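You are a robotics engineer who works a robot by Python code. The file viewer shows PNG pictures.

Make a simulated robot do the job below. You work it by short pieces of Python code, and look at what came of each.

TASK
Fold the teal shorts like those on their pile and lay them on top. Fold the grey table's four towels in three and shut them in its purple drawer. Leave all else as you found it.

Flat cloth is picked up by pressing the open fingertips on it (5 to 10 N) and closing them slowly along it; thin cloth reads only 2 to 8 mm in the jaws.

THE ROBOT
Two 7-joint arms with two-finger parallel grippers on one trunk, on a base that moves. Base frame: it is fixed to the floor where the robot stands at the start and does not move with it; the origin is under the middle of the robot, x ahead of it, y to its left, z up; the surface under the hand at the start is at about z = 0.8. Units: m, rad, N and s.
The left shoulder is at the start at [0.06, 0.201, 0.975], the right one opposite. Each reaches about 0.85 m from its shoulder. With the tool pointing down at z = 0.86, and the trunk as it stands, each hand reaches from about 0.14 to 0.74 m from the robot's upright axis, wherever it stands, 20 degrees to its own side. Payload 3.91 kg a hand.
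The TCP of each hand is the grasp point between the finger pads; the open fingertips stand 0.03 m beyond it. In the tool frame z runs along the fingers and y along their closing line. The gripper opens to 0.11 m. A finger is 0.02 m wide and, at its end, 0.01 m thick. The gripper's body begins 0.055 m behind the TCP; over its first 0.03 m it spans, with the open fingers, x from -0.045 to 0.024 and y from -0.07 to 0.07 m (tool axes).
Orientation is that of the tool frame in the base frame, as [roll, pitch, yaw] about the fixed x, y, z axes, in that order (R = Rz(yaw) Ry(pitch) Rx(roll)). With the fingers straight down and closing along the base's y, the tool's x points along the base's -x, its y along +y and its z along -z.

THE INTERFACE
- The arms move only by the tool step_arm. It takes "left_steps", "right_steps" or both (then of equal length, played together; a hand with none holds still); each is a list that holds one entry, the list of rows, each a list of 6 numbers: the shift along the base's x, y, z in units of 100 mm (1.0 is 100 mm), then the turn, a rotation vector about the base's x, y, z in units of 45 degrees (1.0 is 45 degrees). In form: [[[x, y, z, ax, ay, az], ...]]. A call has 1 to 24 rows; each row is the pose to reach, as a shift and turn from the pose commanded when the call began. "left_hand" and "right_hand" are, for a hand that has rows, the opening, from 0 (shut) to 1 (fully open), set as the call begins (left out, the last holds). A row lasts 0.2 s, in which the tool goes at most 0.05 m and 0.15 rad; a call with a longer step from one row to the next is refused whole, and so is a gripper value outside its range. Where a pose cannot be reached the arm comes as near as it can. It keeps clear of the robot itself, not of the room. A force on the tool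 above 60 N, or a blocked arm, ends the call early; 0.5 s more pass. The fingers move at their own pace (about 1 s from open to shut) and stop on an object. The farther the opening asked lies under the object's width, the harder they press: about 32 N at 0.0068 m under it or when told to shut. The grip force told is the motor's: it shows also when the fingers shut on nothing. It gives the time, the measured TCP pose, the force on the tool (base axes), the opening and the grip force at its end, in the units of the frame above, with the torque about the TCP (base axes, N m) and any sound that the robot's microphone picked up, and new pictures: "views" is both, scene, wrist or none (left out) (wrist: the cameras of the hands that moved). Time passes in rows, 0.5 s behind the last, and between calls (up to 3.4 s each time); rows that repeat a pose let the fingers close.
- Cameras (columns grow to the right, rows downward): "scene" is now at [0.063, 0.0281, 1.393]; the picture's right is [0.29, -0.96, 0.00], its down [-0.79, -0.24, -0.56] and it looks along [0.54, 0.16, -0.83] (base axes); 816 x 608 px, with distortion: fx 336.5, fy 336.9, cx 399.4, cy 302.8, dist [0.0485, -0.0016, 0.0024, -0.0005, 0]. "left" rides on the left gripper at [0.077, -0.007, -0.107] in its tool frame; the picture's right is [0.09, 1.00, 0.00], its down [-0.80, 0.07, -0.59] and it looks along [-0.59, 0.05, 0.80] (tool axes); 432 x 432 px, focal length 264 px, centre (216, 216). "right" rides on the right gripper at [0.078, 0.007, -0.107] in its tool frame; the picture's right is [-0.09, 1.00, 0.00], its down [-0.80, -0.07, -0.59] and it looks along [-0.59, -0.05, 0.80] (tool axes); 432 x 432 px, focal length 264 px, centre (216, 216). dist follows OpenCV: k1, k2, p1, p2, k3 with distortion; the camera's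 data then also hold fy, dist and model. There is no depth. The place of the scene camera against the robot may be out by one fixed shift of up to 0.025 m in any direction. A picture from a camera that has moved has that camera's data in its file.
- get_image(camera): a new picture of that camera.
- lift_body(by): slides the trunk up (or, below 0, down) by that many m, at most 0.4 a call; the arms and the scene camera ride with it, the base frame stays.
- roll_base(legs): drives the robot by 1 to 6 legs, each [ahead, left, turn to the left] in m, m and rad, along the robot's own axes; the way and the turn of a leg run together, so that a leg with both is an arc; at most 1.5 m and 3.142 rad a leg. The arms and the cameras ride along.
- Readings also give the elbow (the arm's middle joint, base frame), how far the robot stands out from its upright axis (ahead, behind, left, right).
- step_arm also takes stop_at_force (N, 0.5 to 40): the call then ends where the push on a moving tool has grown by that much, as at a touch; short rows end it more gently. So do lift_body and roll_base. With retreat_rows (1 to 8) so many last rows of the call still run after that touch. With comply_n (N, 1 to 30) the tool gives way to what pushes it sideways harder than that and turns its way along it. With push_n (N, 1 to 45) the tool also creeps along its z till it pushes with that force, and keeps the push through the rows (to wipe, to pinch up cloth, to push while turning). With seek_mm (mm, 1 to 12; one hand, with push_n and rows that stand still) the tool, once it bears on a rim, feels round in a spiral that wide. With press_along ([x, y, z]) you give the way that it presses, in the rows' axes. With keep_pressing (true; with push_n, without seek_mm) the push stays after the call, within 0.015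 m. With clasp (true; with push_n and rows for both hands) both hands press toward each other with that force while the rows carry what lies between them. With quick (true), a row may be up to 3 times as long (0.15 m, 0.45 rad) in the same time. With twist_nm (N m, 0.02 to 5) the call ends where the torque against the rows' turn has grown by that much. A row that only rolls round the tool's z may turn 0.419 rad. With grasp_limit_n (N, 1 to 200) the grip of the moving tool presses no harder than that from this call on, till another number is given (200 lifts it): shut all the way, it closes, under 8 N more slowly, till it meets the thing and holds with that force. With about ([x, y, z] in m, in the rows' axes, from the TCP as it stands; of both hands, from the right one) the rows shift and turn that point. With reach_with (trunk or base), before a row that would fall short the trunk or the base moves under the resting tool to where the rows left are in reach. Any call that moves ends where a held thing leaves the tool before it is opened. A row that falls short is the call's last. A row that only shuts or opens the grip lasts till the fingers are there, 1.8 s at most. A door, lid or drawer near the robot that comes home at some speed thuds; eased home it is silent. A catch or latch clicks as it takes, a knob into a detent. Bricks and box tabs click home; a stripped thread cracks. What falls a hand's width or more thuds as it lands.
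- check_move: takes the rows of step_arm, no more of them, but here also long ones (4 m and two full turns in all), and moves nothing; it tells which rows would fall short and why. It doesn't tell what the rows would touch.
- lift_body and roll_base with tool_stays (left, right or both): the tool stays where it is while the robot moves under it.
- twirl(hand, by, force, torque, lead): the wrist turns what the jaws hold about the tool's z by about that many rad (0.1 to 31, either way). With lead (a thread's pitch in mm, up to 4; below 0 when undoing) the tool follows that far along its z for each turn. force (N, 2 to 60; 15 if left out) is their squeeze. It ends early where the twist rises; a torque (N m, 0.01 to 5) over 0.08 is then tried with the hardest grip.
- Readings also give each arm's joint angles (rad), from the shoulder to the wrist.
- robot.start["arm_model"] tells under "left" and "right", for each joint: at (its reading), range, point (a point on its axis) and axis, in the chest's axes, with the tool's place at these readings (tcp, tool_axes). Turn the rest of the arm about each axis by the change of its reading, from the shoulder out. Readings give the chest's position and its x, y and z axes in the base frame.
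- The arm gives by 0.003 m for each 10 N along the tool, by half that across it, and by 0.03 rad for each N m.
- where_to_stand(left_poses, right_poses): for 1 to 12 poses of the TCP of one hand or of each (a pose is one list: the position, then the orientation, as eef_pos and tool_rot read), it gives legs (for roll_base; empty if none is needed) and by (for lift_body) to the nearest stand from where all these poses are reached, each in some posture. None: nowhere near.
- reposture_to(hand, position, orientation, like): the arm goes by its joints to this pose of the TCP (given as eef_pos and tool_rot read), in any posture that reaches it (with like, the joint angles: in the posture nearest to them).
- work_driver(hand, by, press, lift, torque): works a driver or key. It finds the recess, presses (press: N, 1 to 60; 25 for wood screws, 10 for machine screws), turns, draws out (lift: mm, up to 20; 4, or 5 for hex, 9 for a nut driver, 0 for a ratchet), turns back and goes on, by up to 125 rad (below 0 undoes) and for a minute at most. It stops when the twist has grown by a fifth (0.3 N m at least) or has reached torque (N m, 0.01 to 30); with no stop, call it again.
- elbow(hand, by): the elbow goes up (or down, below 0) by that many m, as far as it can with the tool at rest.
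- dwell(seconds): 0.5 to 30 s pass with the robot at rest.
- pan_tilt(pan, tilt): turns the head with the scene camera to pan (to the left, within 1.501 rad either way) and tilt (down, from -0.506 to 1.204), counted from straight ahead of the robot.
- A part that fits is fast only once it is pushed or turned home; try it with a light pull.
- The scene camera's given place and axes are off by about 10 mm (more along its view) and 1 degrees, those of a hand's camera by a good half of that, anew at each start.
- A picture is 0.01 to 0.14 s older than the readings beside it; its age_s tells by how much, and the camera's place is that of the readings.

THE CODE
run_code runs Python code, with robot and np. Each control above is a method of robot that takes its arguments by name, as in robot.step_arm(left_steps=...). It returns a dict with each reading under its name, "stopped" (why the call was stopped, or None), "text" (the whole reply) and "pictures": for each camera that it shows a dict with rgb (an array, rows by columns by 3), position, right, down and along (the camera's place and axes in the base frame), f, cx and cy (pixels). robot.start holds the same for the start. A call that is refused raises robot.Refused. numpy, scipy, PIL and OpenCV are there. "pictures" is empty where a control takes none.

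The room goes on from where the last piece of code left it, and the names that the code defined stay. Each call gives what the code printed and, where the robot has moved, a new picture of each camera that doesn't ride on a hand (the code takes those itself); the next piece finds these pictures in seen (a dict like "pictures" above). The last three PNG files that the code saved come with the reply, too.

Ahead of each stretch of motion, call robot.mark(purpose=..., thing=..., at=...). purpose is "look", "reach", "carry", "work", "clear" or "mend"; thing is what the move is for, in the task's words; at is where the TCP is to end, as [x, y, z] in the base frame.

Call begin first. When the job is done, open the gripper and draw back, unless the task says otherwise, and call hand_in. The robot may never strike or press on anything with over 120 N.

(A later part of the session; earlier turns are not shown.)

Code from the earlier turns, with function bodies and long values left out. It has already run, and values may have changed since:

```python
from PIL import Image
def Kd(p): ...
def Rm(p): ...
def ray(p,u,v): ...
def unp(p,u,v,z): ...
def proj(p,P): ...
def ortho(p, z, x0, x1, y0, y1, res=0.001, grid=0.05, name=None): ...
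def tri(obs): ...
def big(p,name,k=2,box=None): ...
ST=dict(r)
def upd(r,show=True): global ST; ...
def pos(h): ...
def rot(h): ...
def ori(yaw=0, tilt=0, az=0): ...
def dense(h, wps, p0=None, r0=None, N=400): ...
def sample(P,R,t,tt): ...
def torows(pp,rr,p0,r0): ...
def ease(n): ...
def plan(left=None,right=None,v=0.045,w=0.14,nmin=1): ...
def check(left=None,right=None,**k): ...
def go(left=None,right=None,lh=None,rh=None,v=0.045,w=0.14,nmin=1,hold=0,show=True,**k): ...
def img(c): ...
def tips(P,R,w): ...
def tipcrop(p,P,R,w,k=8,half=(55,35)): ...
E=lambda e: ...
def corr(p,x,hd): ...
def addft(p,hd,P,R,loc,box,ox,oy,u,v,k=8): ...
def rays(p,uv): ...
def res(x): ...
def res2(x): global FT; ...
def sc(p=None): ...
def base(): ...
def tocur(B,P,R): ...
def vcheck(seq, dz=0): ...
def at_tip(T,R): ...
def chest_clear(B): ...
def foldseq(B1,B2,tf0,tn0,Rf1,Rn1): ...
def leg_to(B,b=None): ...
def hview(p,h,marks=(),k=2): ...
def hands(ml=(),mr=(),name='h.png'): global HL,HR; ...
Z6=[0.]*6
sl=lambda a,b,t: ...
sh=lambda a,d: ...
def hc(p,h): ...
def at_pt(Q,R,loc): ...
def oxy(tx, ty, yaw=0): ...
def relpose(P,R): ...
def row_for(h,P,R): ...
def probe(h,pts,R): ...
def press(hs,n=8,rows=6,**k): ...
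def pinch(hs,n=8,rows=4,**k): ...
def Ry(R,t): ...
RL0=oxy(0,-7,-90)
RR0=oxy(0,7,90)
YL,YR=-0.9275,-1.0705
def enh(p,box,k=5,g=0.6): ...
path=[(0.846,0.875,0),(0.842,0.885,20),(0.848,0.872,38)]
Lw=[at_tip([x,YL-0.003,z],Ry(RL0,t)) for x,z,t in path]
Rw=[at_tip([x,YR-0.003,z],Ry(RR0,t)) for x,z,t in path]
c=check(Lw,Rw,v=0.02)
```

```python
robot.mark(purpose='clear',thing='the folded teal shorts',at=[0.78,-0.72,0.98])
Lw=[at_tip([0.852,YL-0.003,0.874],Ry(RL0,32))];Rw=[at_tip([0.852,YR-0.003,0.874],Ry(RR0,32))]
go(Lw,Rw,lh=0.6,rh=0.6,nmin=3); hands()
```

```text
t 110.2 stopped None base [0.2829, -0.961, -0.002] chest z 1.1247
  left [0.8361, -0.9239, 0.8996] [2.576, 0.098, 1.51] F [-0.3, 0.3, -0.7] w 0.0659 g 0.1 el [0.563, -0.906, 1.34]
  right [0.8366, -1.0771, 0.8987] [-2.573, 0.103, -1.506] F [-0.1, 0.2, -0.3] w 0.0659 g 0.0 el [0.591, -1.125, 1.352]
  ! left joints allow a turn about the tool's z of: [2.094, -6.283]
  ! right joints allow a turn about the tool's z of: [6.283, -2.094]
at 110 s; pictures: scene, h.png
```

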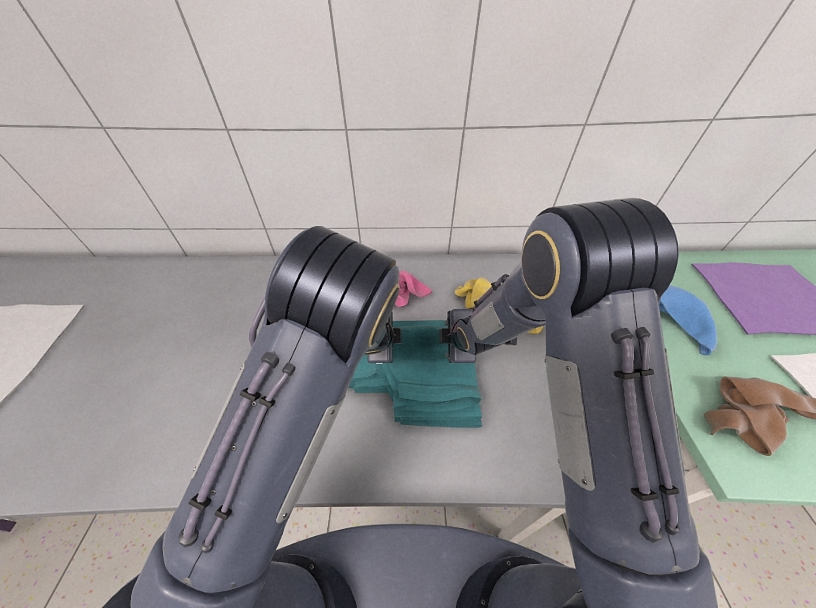

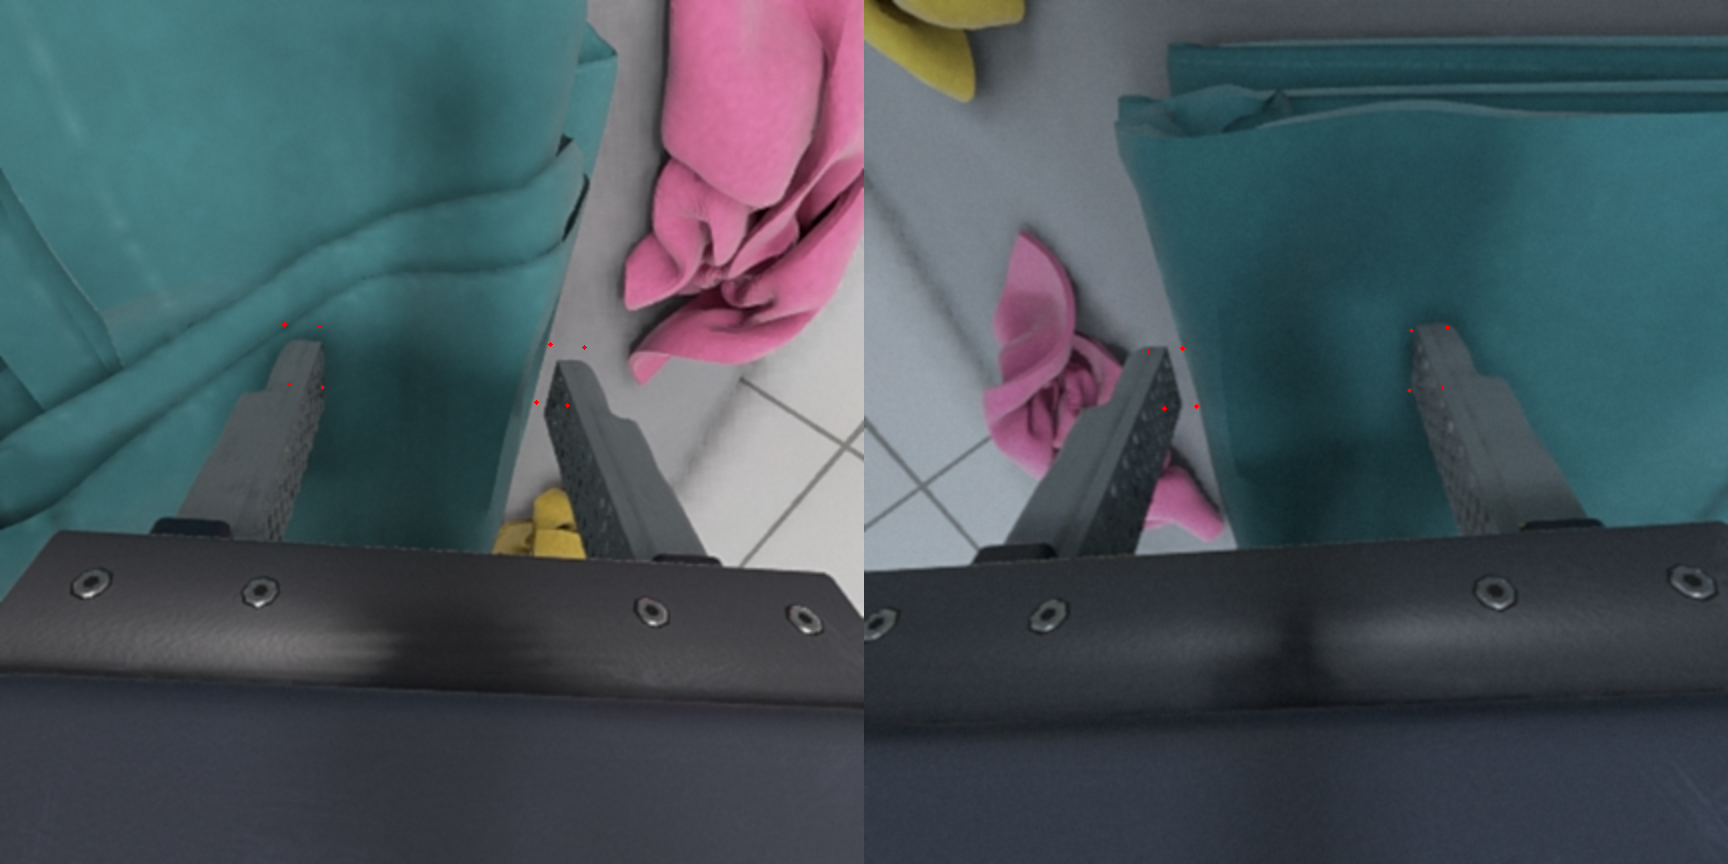

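```python
Lw=[at_tip([0.87,-0.92,0.925],Ry(oxy(0,-4,-72),24)),([0.96,-0.92,0.99],ori(0,15,0))]
Rw=[at_tip([0.865,-1.10,0.925],Ry(oxy(0,4,72),24)),([0.92,-1.24,0.99],ori(0,10,0))]
c=check(Lw,Rw)
if 'every row' in c['text']:
    robot.mark(purpose='reach',thing='the pink and yellow towels',at=[0.96,-0.92,0.99])
    go(Lw,Rw,lh=1,rh=1); HL=img('left');HR=img('right'); C17=sc()
    PK1=hc(HL,'left');YW1=hc(HR,'right')
    Image.fromarray(np.hstack([enh(HL,(86,0,346,290),3.4,0.8),enh(HR,(86,0,346,290),3.4,0.8)])).save('h.png')
    big(C17,'a.png',5,(300,260,560,460))
```

```text
n 14 every row is in reach
t 113.6 stopped None base [0.2829, -0.961, -0.002] chest z 1.1246
  left [0.9602, -0.9206, 0.9903] [-3.142, 0.264, -3.136] F [0.1, 0.7, -0.4] w 0.1101 g 0.1 el [0.632, -0.81, 1.298]
  right [0.9192, -1.2396, 0.9899] [3.142, 0.173, 3.138] F [-0.2, 0.3, -0.3] w 0.1098 g 0.0 el [0.611, -1.166, 1.332]
  ! left joints allow a turn about the tool's z of: [3.665, -2.967]
  ! right joints allow a turn about the tool's z of: [3.665, -3.142]
at 114 s; pictures: scene, h.png, a.png
```

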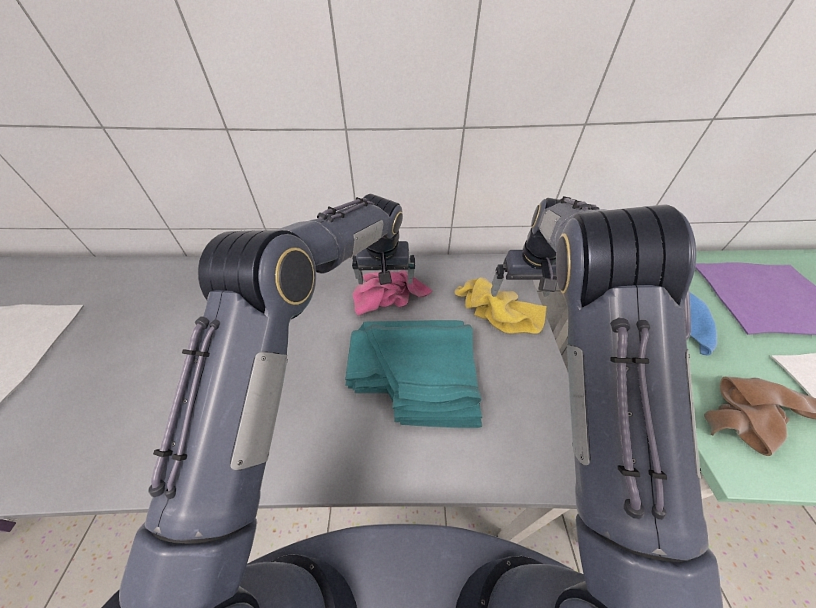

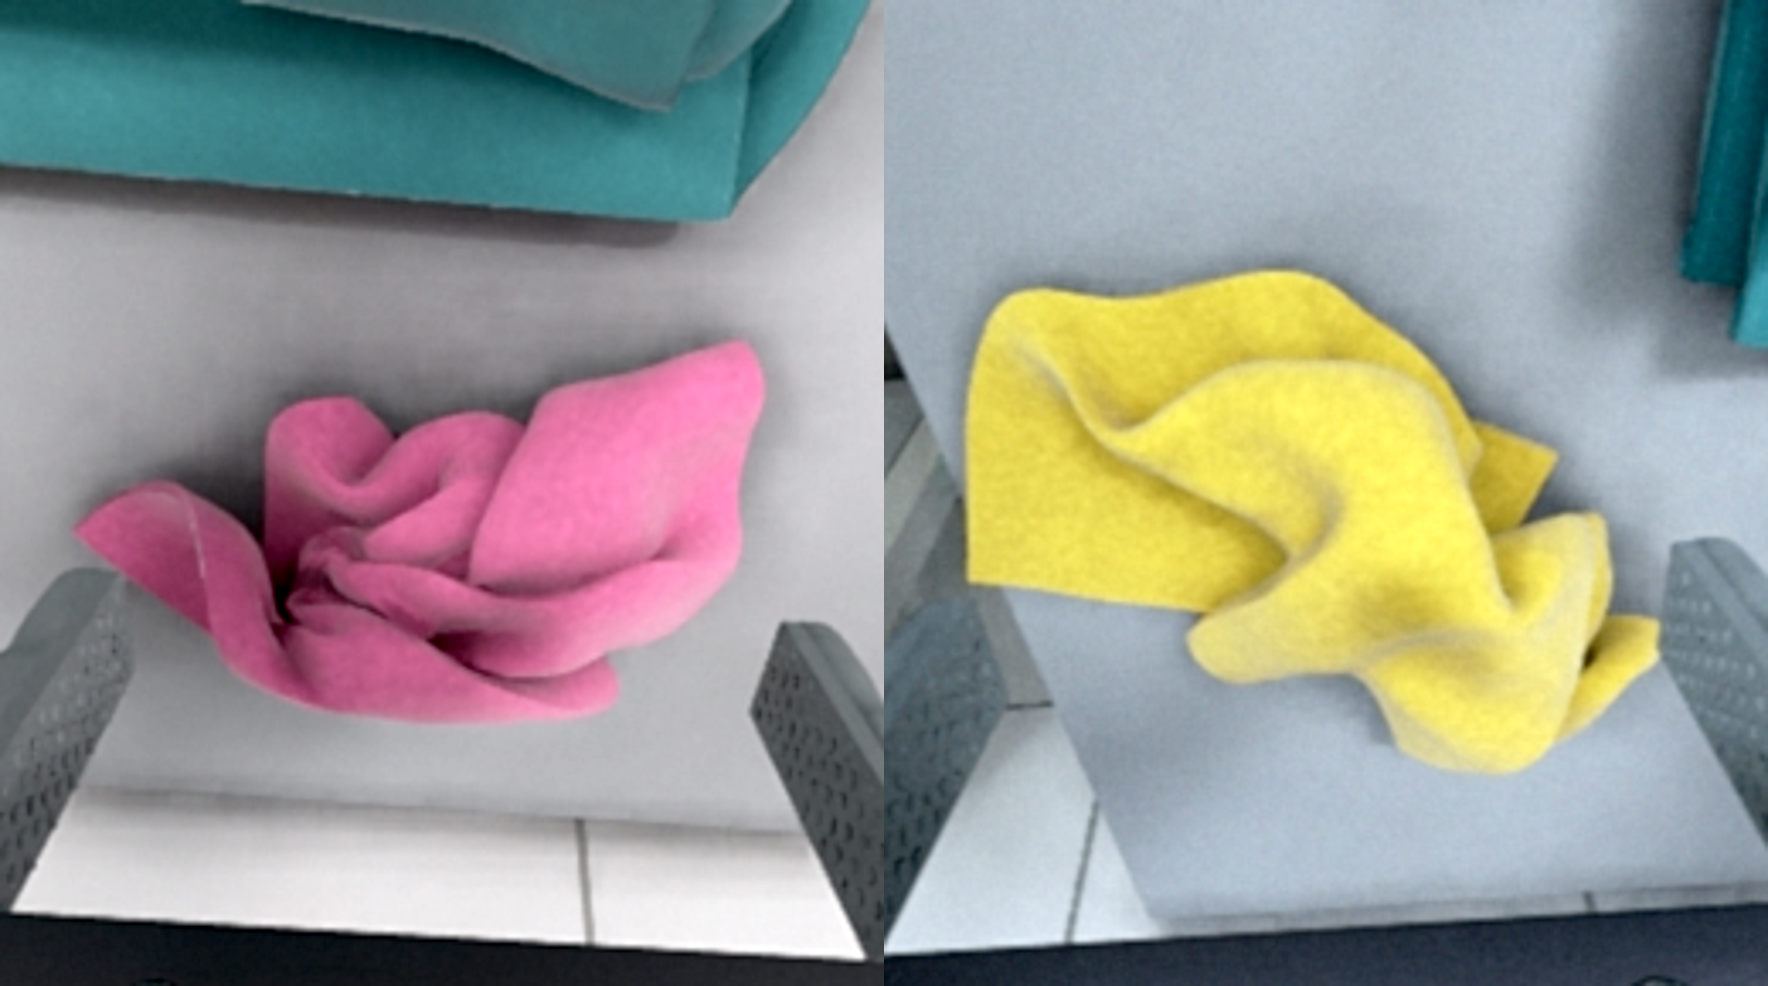

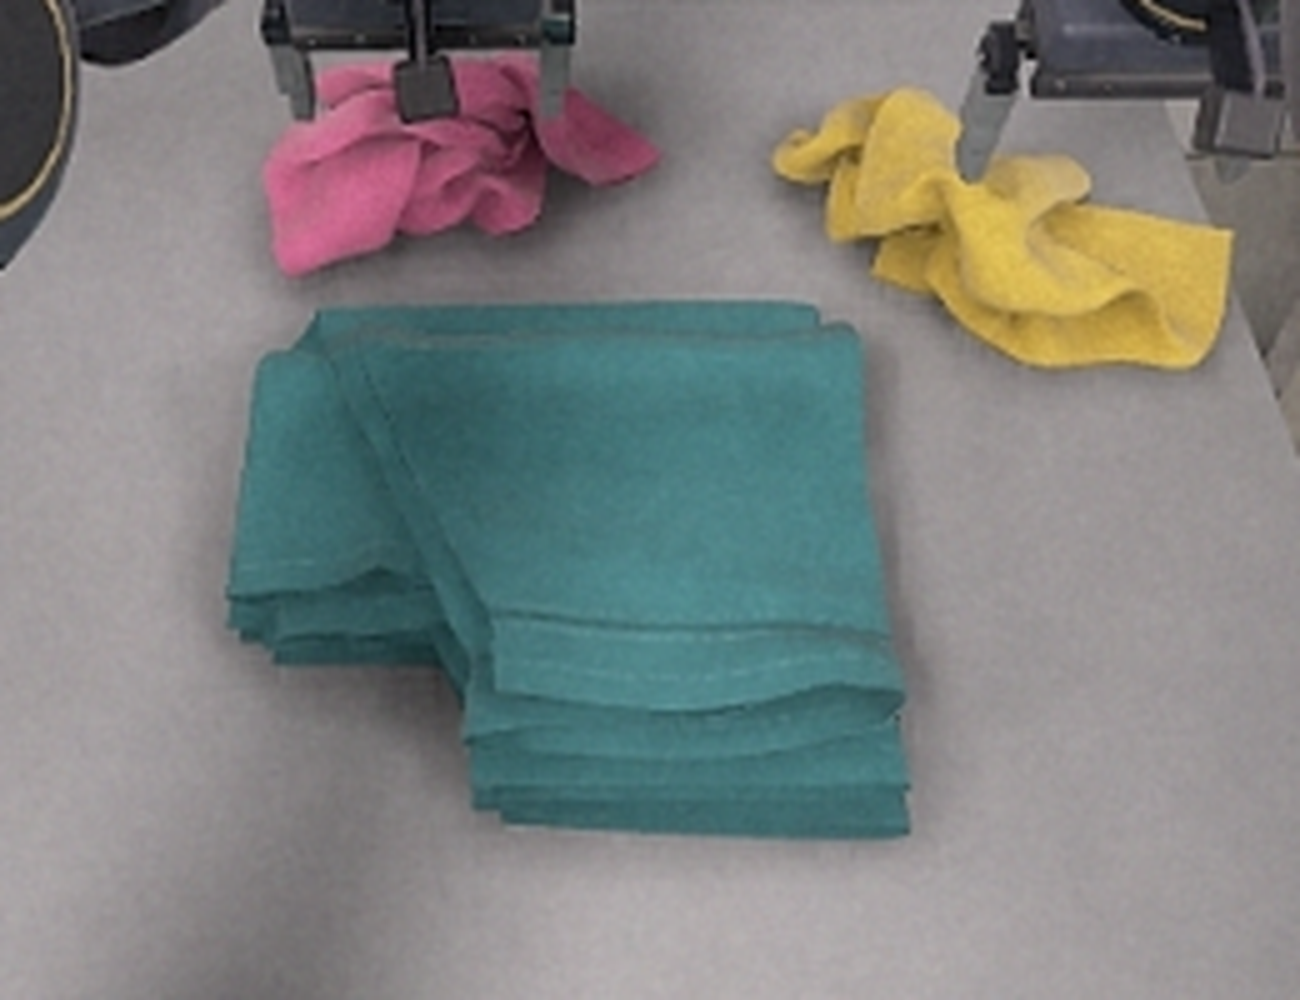

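```python
ortho(C17,0.838,0.6,1.0,-1.2,-0.78,res=0.0005,name='o.png')
big(HL,'a.png',2.5)
print('nose top-left',tri([(C17,300+330/5,260+350/5),(PK1,86+668/3.4,108/3.4)]))
print('pile corner',tri([(C17,300+318/5,260+312/5),(PK1,86+728/3.4,217/3.4)]))
```

```text
nose top-left (array([ 0.92825369, -0.86759504,  0.81155293]), [array([2.1, 0.5]), array([6.5, 2.5])])
pile corner (array([ 0.94375374, -0.85563514,  0.82802771]), [array([ 0., -0.]), array([-0.,  0.])])
at 114 s; pictures: o.png, a.png
```

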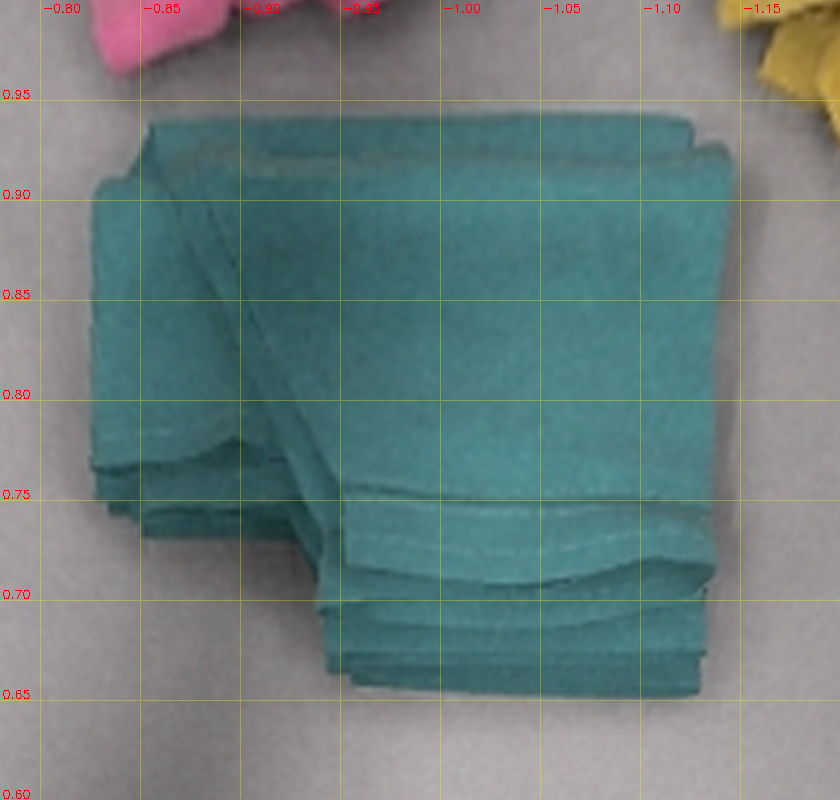

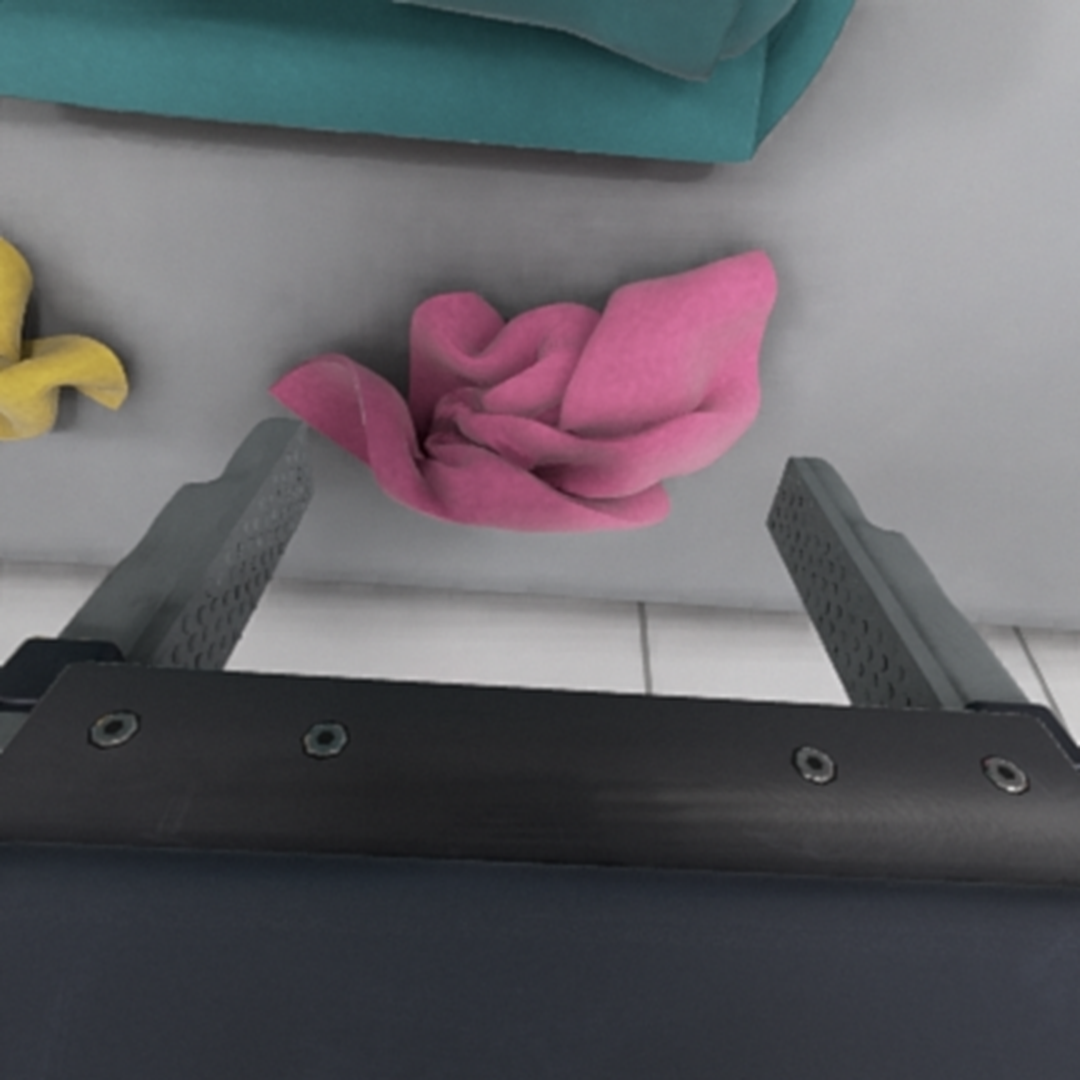

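```python
Lw=[([0.92,-0.78,0.97],oxy(8,-18,-40)),([0.88,-0.735,0.885],oxy(0,-42,-90))]
c=check(Lw)
if 'every row' in c['text']:
    robot.mark(purpose='look',thing='the folded teal shorts',at=Lw[-1][0])
    go(Lw); HL=img('left')
    Image.fromarray(enh(HL,(0,0,432,290),4,0.7)).rotate(180).save('h.png')
```

```text
n 14 every row is in reach
t 116.9 stopped None base [0.2829, -0.961, -0.002] chest z 1.1241
  left [0.8803, -0.7331, 0.884] [3.133, 0.736, 1.562] F [0.7, 0.5, -0.5] w 0.1101 g 0.0 el [0.599, -0.545, 1.171]
  right [0.9199, -1.2393, 0.99] [3.142, 0.171, -3.142] F [-0.2, -0.1, -0.2] w 0.1098 g 0.0 el [0.611, -1.166, 1.331]
  ! left joints allow a turn about the tool's z of: [1.396, -5.236]
at 117 s; pictures: scene, h.png
```

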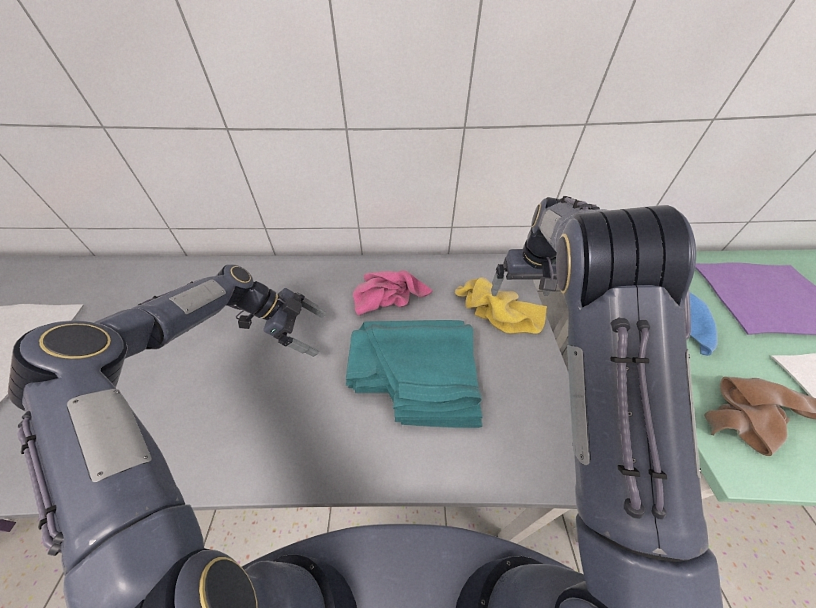

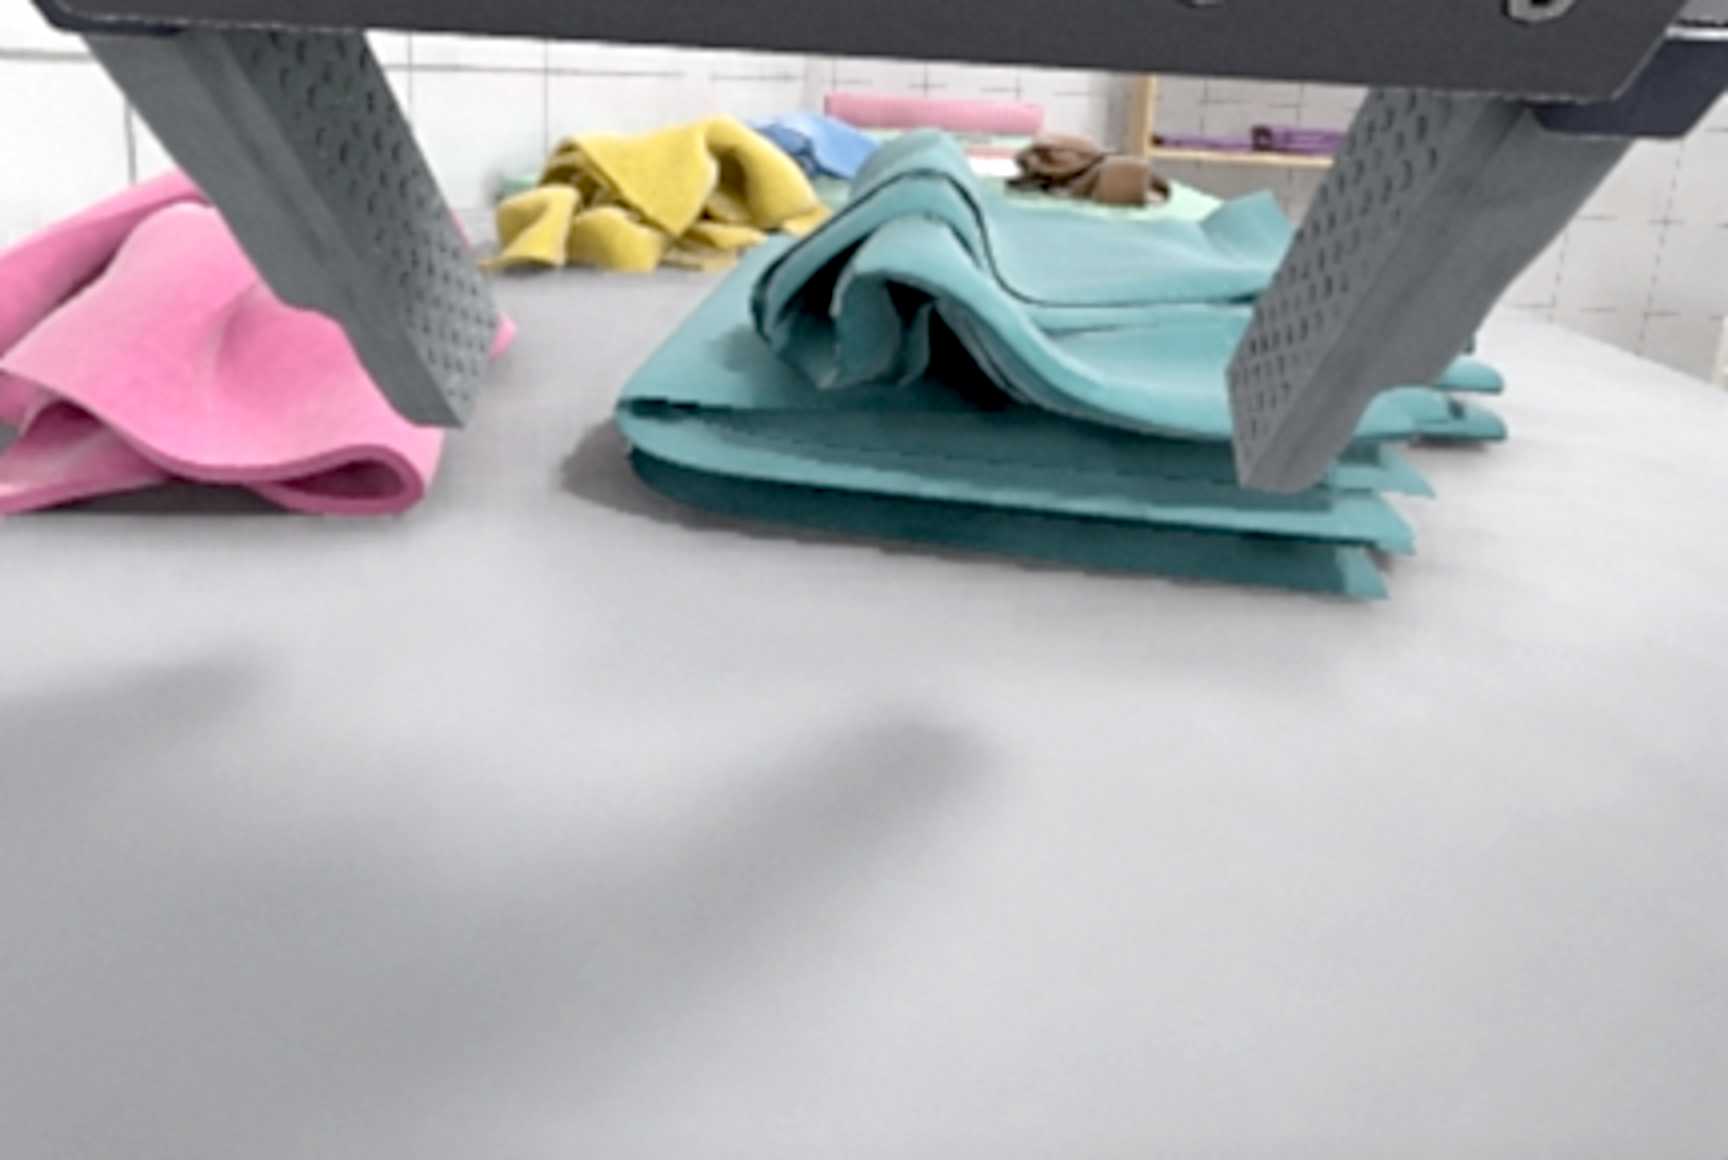

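```python
SV=hc(HL,'left')
def unp_y(p,u,v,y):
    r=ray(p,u,v);o=np.array(p['position']);return o+r*(y-o[1])/r[1]
f4=lambda u,v:((1728-u)/4,(1160-v)/4)
for nm,(u,v),y in[('pile corner',(617,405),-0.856),('far extreme',(750,300),-0.875),('loop bottom',(820,388),-0.865),('outer apex',(920,170),-0.885),('crest sil',(925,128),-1.0),('leg apex',(890,268),-0.828),('leg far wall',(835,320),-0.84),('leg foot',(910,383),-0.85),('near foot outer',(1040,303),-0.90),('leg near foot',(1120,420),-0.828)]:
    print(nm,np.round(unp_y(SV,*f4(u,v),y),3))
for u,v in[(668,108),(560,75),(450,25),(250,2)]:
    print([np.round(unp(PK1,86+u/3.4,v/3.4,z),3) for z in(0.84,0.85)])
```

```text
pile corner [ 0.945 -0.856  0.823]
far extreme [ 0.915 -0.875  0.848]
loop bottom [ 0.895 -0.865  0.828]
outer apex [ 0.872 -0.885  0.884]
crest sil [ 0.871 -1.     0.888]
leg apex [ 0.878 -0.828  0.868]
leg far wall [ 0.89  -0.84   0.853]
leg foot [ 0.872 -0.85   0.836]
near foot outer [ 0.836 -0.9    0.847]
leg near foot [ 0.826 -0.828  0.837]
[array([ 0.92 , -0.879,  0.84 ]), array([ 0.917, -0.882,  0.85 ])]
[array([ 0.916, -0.904,  0.84 ]), array([ 0.913, -0.905,  0.85 ])]
[array([ 0.91 , -0.928,  0.84 ]), array([ 0.907, -0.928,  0.85 ])]
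[array([ 0.91, -0.97,  0.84]), array([ 0.908, -0.968,  0.85 ])]
at 117 s; pictures: none, as the robot has not moved
```

```python
R=ori(0)
Rw=[at_tip([0.83,-1.08,0.93],R),at_tip([0.803,-0.995,0.85],R)]
c=check(right=Rw)
if 'every row' in c['text']:
    robot.mark(purpose='mend',thing='the folded teal shorts',at=[0.74,-0.995,0.865])
    go(right=Rw)
    r=press(['right'],5,6)
    rows=[[-0.35*t,0,0,0,0,0] for t in ease(5)]
    r=upd(robot.step_arm(right_steps=[rows],push_n=5,press_along=[0,0,-1]))
    HL=img('left');Image.fromarray(enh(HL,(0,0,432,290),4,0.7)).rotate(180).save('h.png')
    ortho(sc(),0.838,0.6,1.0,-1.2,-0.78,res=0.0005,name='o.png')
```

```text
n 9 every row is in reach
t 119.8 stopped None base [0.2829, -0.961, -0.002] chest z 1.124
  left [0.8804, -0.7337, 0.8843] [3.136, 0.737, 1.564] F [1.0, 0.5, 0.3] w 0.1101 g 0.1 el [0.6, -0.546, 1.172]
  right [0.8036, -0.9956, 0.8801] [3.138, 0.0, 3.14] F [-0.2, -0.1, -0.1] w 0.1098 g 0.0 el [0.585, -1.019, 1.311]
  ! right joints allow a turn about the tool's z of: [3.316, -4.014]
t 121.3 stopped None base [0.2829, -0.961, -0.002] chest z 1.124
  left [0.8804, -0.7338, 0.8844] [3.136, 0.737, 1.564] F [1.2, 0.2, 0.2] w 0.1101 g 0.1 el [0.6, -0.546, 1.172]
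  right [0.8039, -0.9958, 0.8718] [3.14, 0.0, 3.14] F [-0.5, 0.0, 3.6] w 0.1098 g 0.1 el [0.588, -1.018, 1.305]
  ! right joints allow a turn about the tool's z of: [3.316, -4.014]
t 122.9 stopped None base [0.283, -0.961, -0.002] chest z 1.124
  left [0.8804, -0.7337, 0.8844] [3.136, 0.737, 1.564] F [1.2, 0.4, 0.3] w 0.1101 g 0.0 el [0.6, -0.546, 1.172]
  right [0.7697, -0.9954, 0.8715] [3.14, 0.007, -3.142] F [2.6, 0.2, 4.5] w 0.1098 g 0.0 el [0.573, -1.016, 1.323]
  ! right joints allow a turn about the tool's z of: [3.316, -4.014]
at 123 s; pictures: scene, h.png, o.png
```

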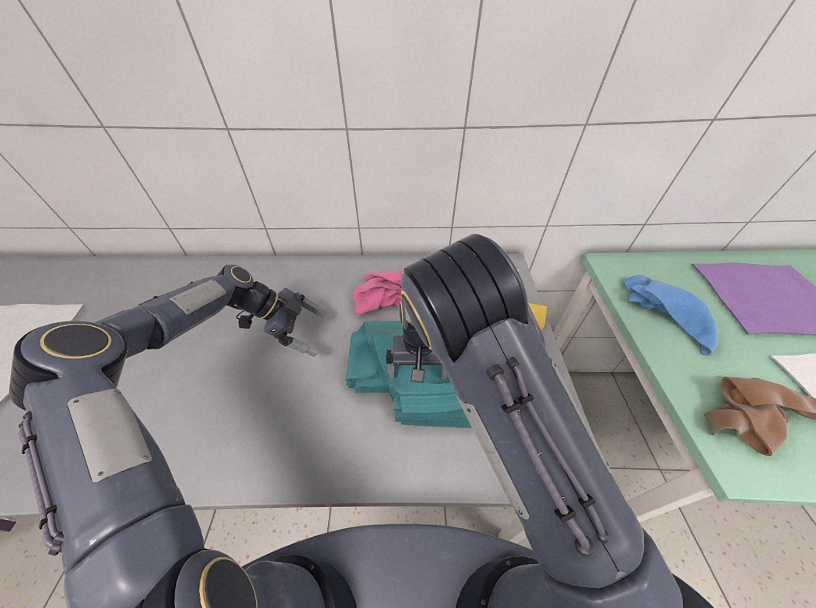

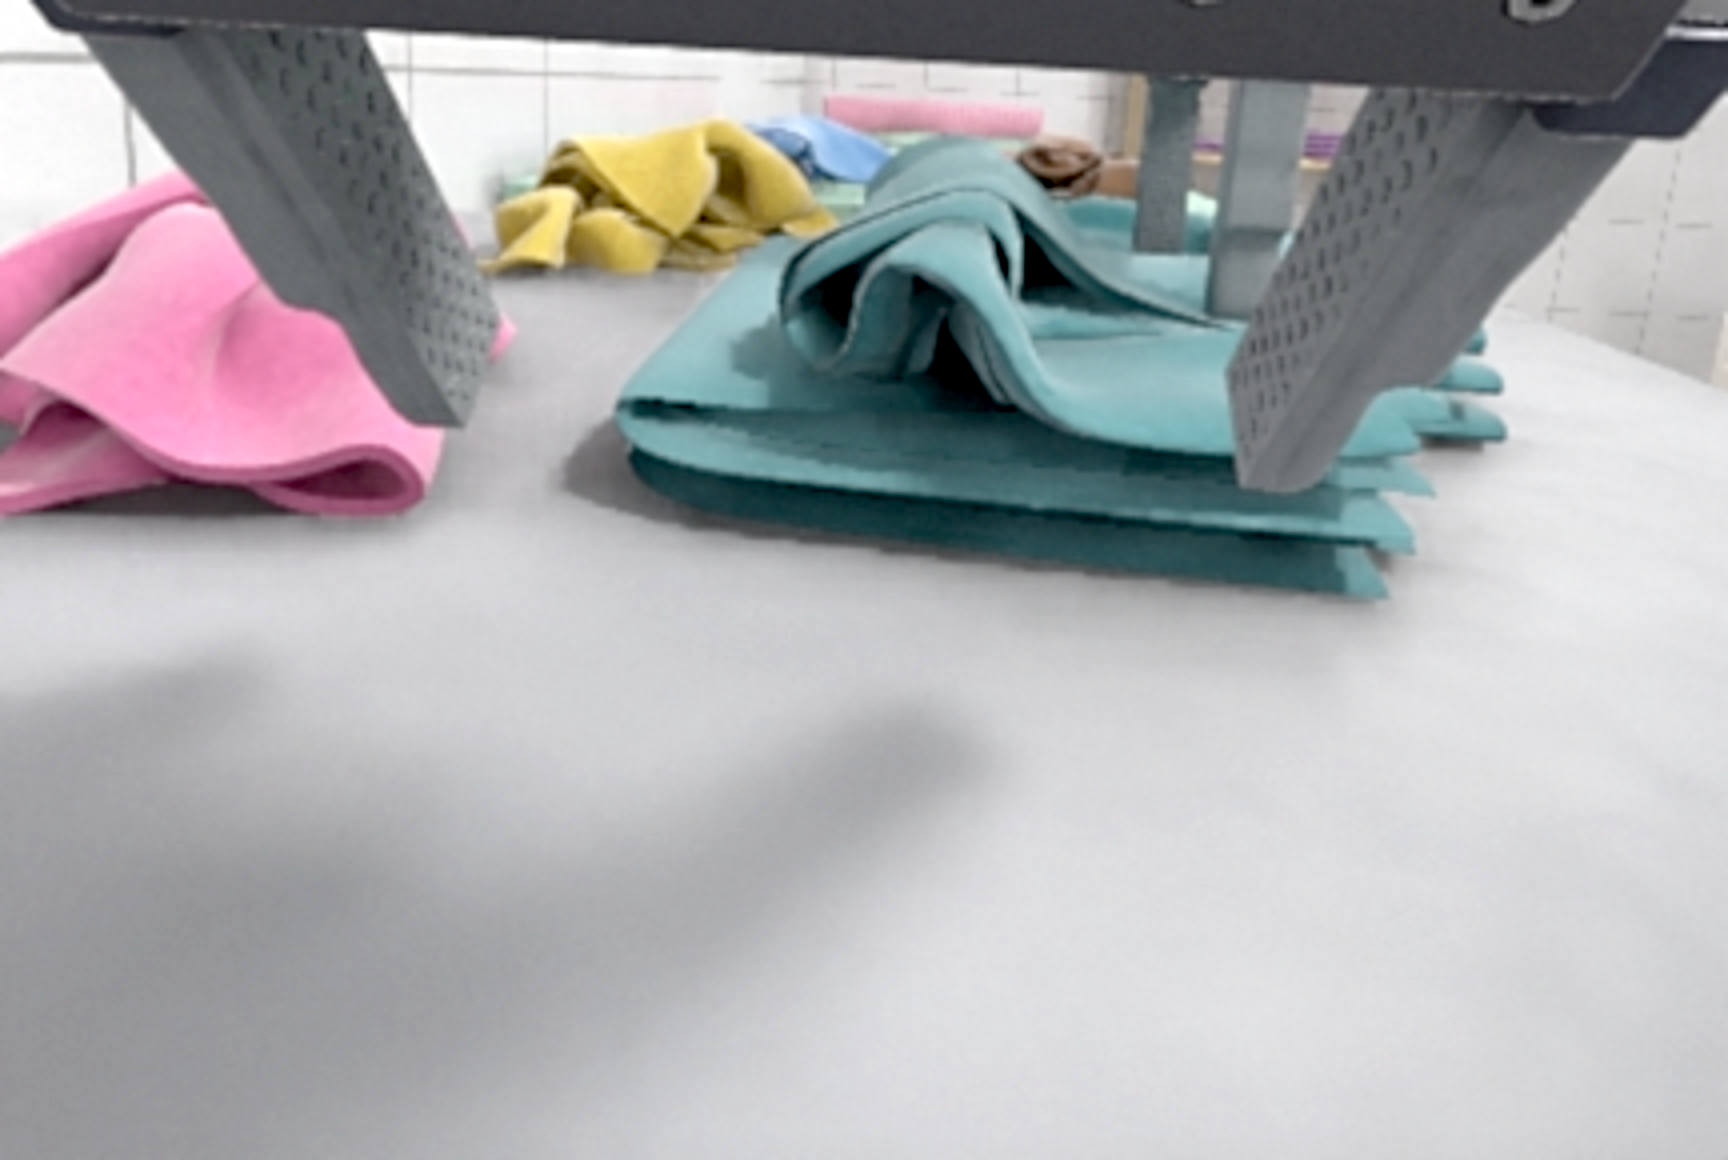

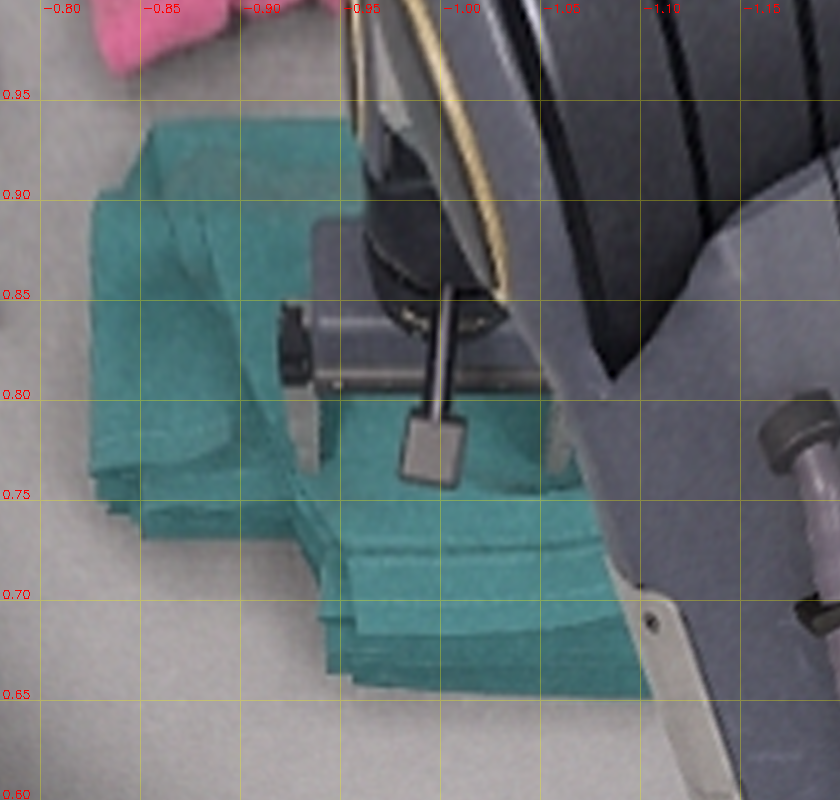

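```python
RL0=oxy(0,-6,-90);RR0=oxy(0,6,90)
Lw=[at_tip([0.875,-0.81,0.91],oxy(0,-28,-90)),at_tip([0.866,-0.915,0.915],oxy(0,-10,-90)),at_tip([0.864,-0.932,0.849],RL0)]
Rw=[at_tip([0.775,-1.01,0.905],oxy(0,2,25)),at_tip([0.86,-1.075,0.915],oxy(0,6,85)),at_tip([0.864,-1.075,0.849],RR0)]
c=check(Lw,Rw,v=0.035)
if 'every row' in c['text']:
    robot.mark(purpose='mend',thing='the folded teal shorts',at=list(map(float,Lw[-1][0])))
    go(Lw,Rw,lh=1,rh=1,v=0.035); hands()
```

```text
n 16 every row is in reach
t 127.4 stopped None base [0.2829, -0.961, -0.002] chest z 1.1253
  left [0.8633, -0.9299, 0.8792] [-3.14, 0.105, 1.573] F [0.2, 0.6, 0.6] w 0.1101 g 0.1 el [0.657, -0.746, 1.256]
  right [0.8626, -1.0783, 0.8764] [-3.142, 0.096, -1.569] F [0.0, -0.2, 0.2] w 0.1098 g 0.1 el [0.637, -1.157, 1.293]
  ! left joints allow a turn about the tool's z of: [2.269, -4.712]
  ! right joints allow a turn about the tool's z of: [5.061, -2.094]
at 127 s; pictures: scene, h.png
```

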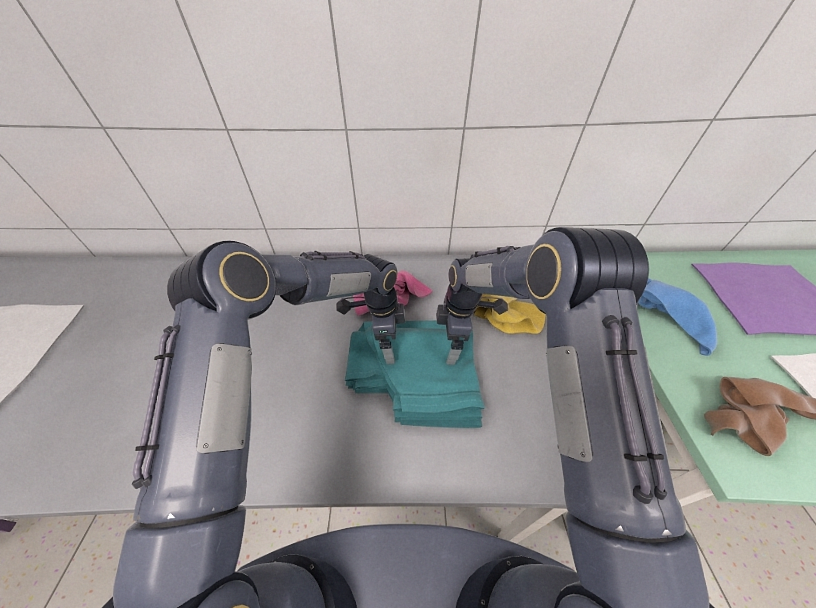

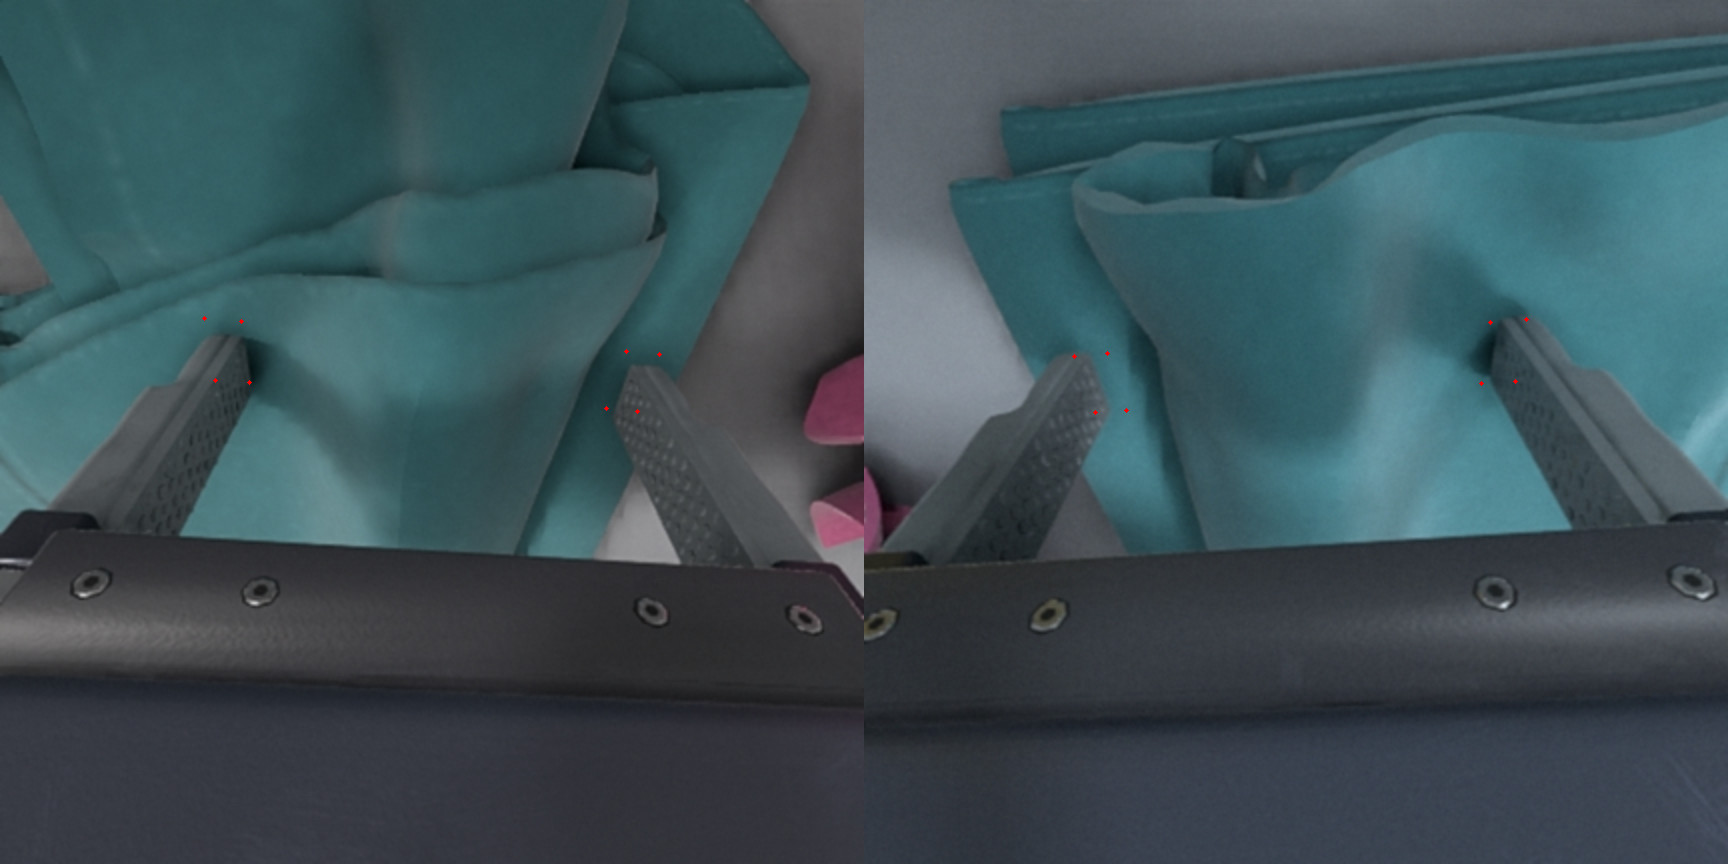

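```python
r=upd(robot.step_arm(left_steps=[[Z6]*5],right_steps=[[Z6]*5],left_hand=0,right_hand=0))
YL,YR=-0.933,-1.074
path=[(0.85,0.90,-5),(0.76,0.995,-20),(0.63,1.0,-28),(0.612,0.965,-30),(0.665,0.925,-30),(0.705,0.89,-20),(0.722,0.868,-10)]
Lw=[at_tip([x,YL,z],Ry(RL0,t)) for x,z,t in path];Rw=[at_tip([x,YR,z],Ry(RR0,t)) for x,z,t in path]
c=check(Lw,Rw,v=0.03)
if 'every row' in c['text'] and min(ST['left_gripper_width'],ST['right_gripper_width'])>0.011:
    go(Lw,Rw,v=0.03)
hands(); C18=sc(); ortho(C18,0.808,0.48,1.0,-1.2,-0.78,res=0.0005,name='o.png');
```

```text
t 131.6 stopped None base [0.2829, -0.961, -0.002] chest z 1.1253
  left [0.8634, -0.9303, 0.8796] [-3.135, 0.098, 1.569] F [-1.5, -0.3, 2.5] w 0.0147 g 29.3 el [0.657, -0.747, 1.255]
  right [0.8619, -1.0776, 0.8778] [3.14, 0.103, -1.567] F [-0.8, 0.8, 2.7] w 0.0144 g 31.6 el [0.637, -1.158, 1.293]
  ! left joints allow a turn about the tool's z of: [2.269, -4.712]
  ! right joints allow a turn about the tool's z of: [5.061, -2.094]
n 22 every row is in reach
t 137.0 stopped None base [0.2829, -0.961, -0.002] chest z 1.124
  left [0.7271, -0.9295, 0.8975] [-2.969, 0.11, 1.592] F [0.4, -0.4, -0.2] w 0.0141 g 26.5 el [0.623, -0.723, 1.312]
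  right [0.7274, -1.0774, 0.8973] [2.965, 0.098, -1.588] F [-0.2, 1.0, -0.4] w 0.0141 g 29.8 el [0.592, -1.166, 1.353]
  ! left joints allow a turn about the tool's z of: [2.618, -5.061]
  ! right joints allow a turn about the tool's z of: [5.236, -2.443]
at 137 s; pictures: scene, h.png, o.png
```

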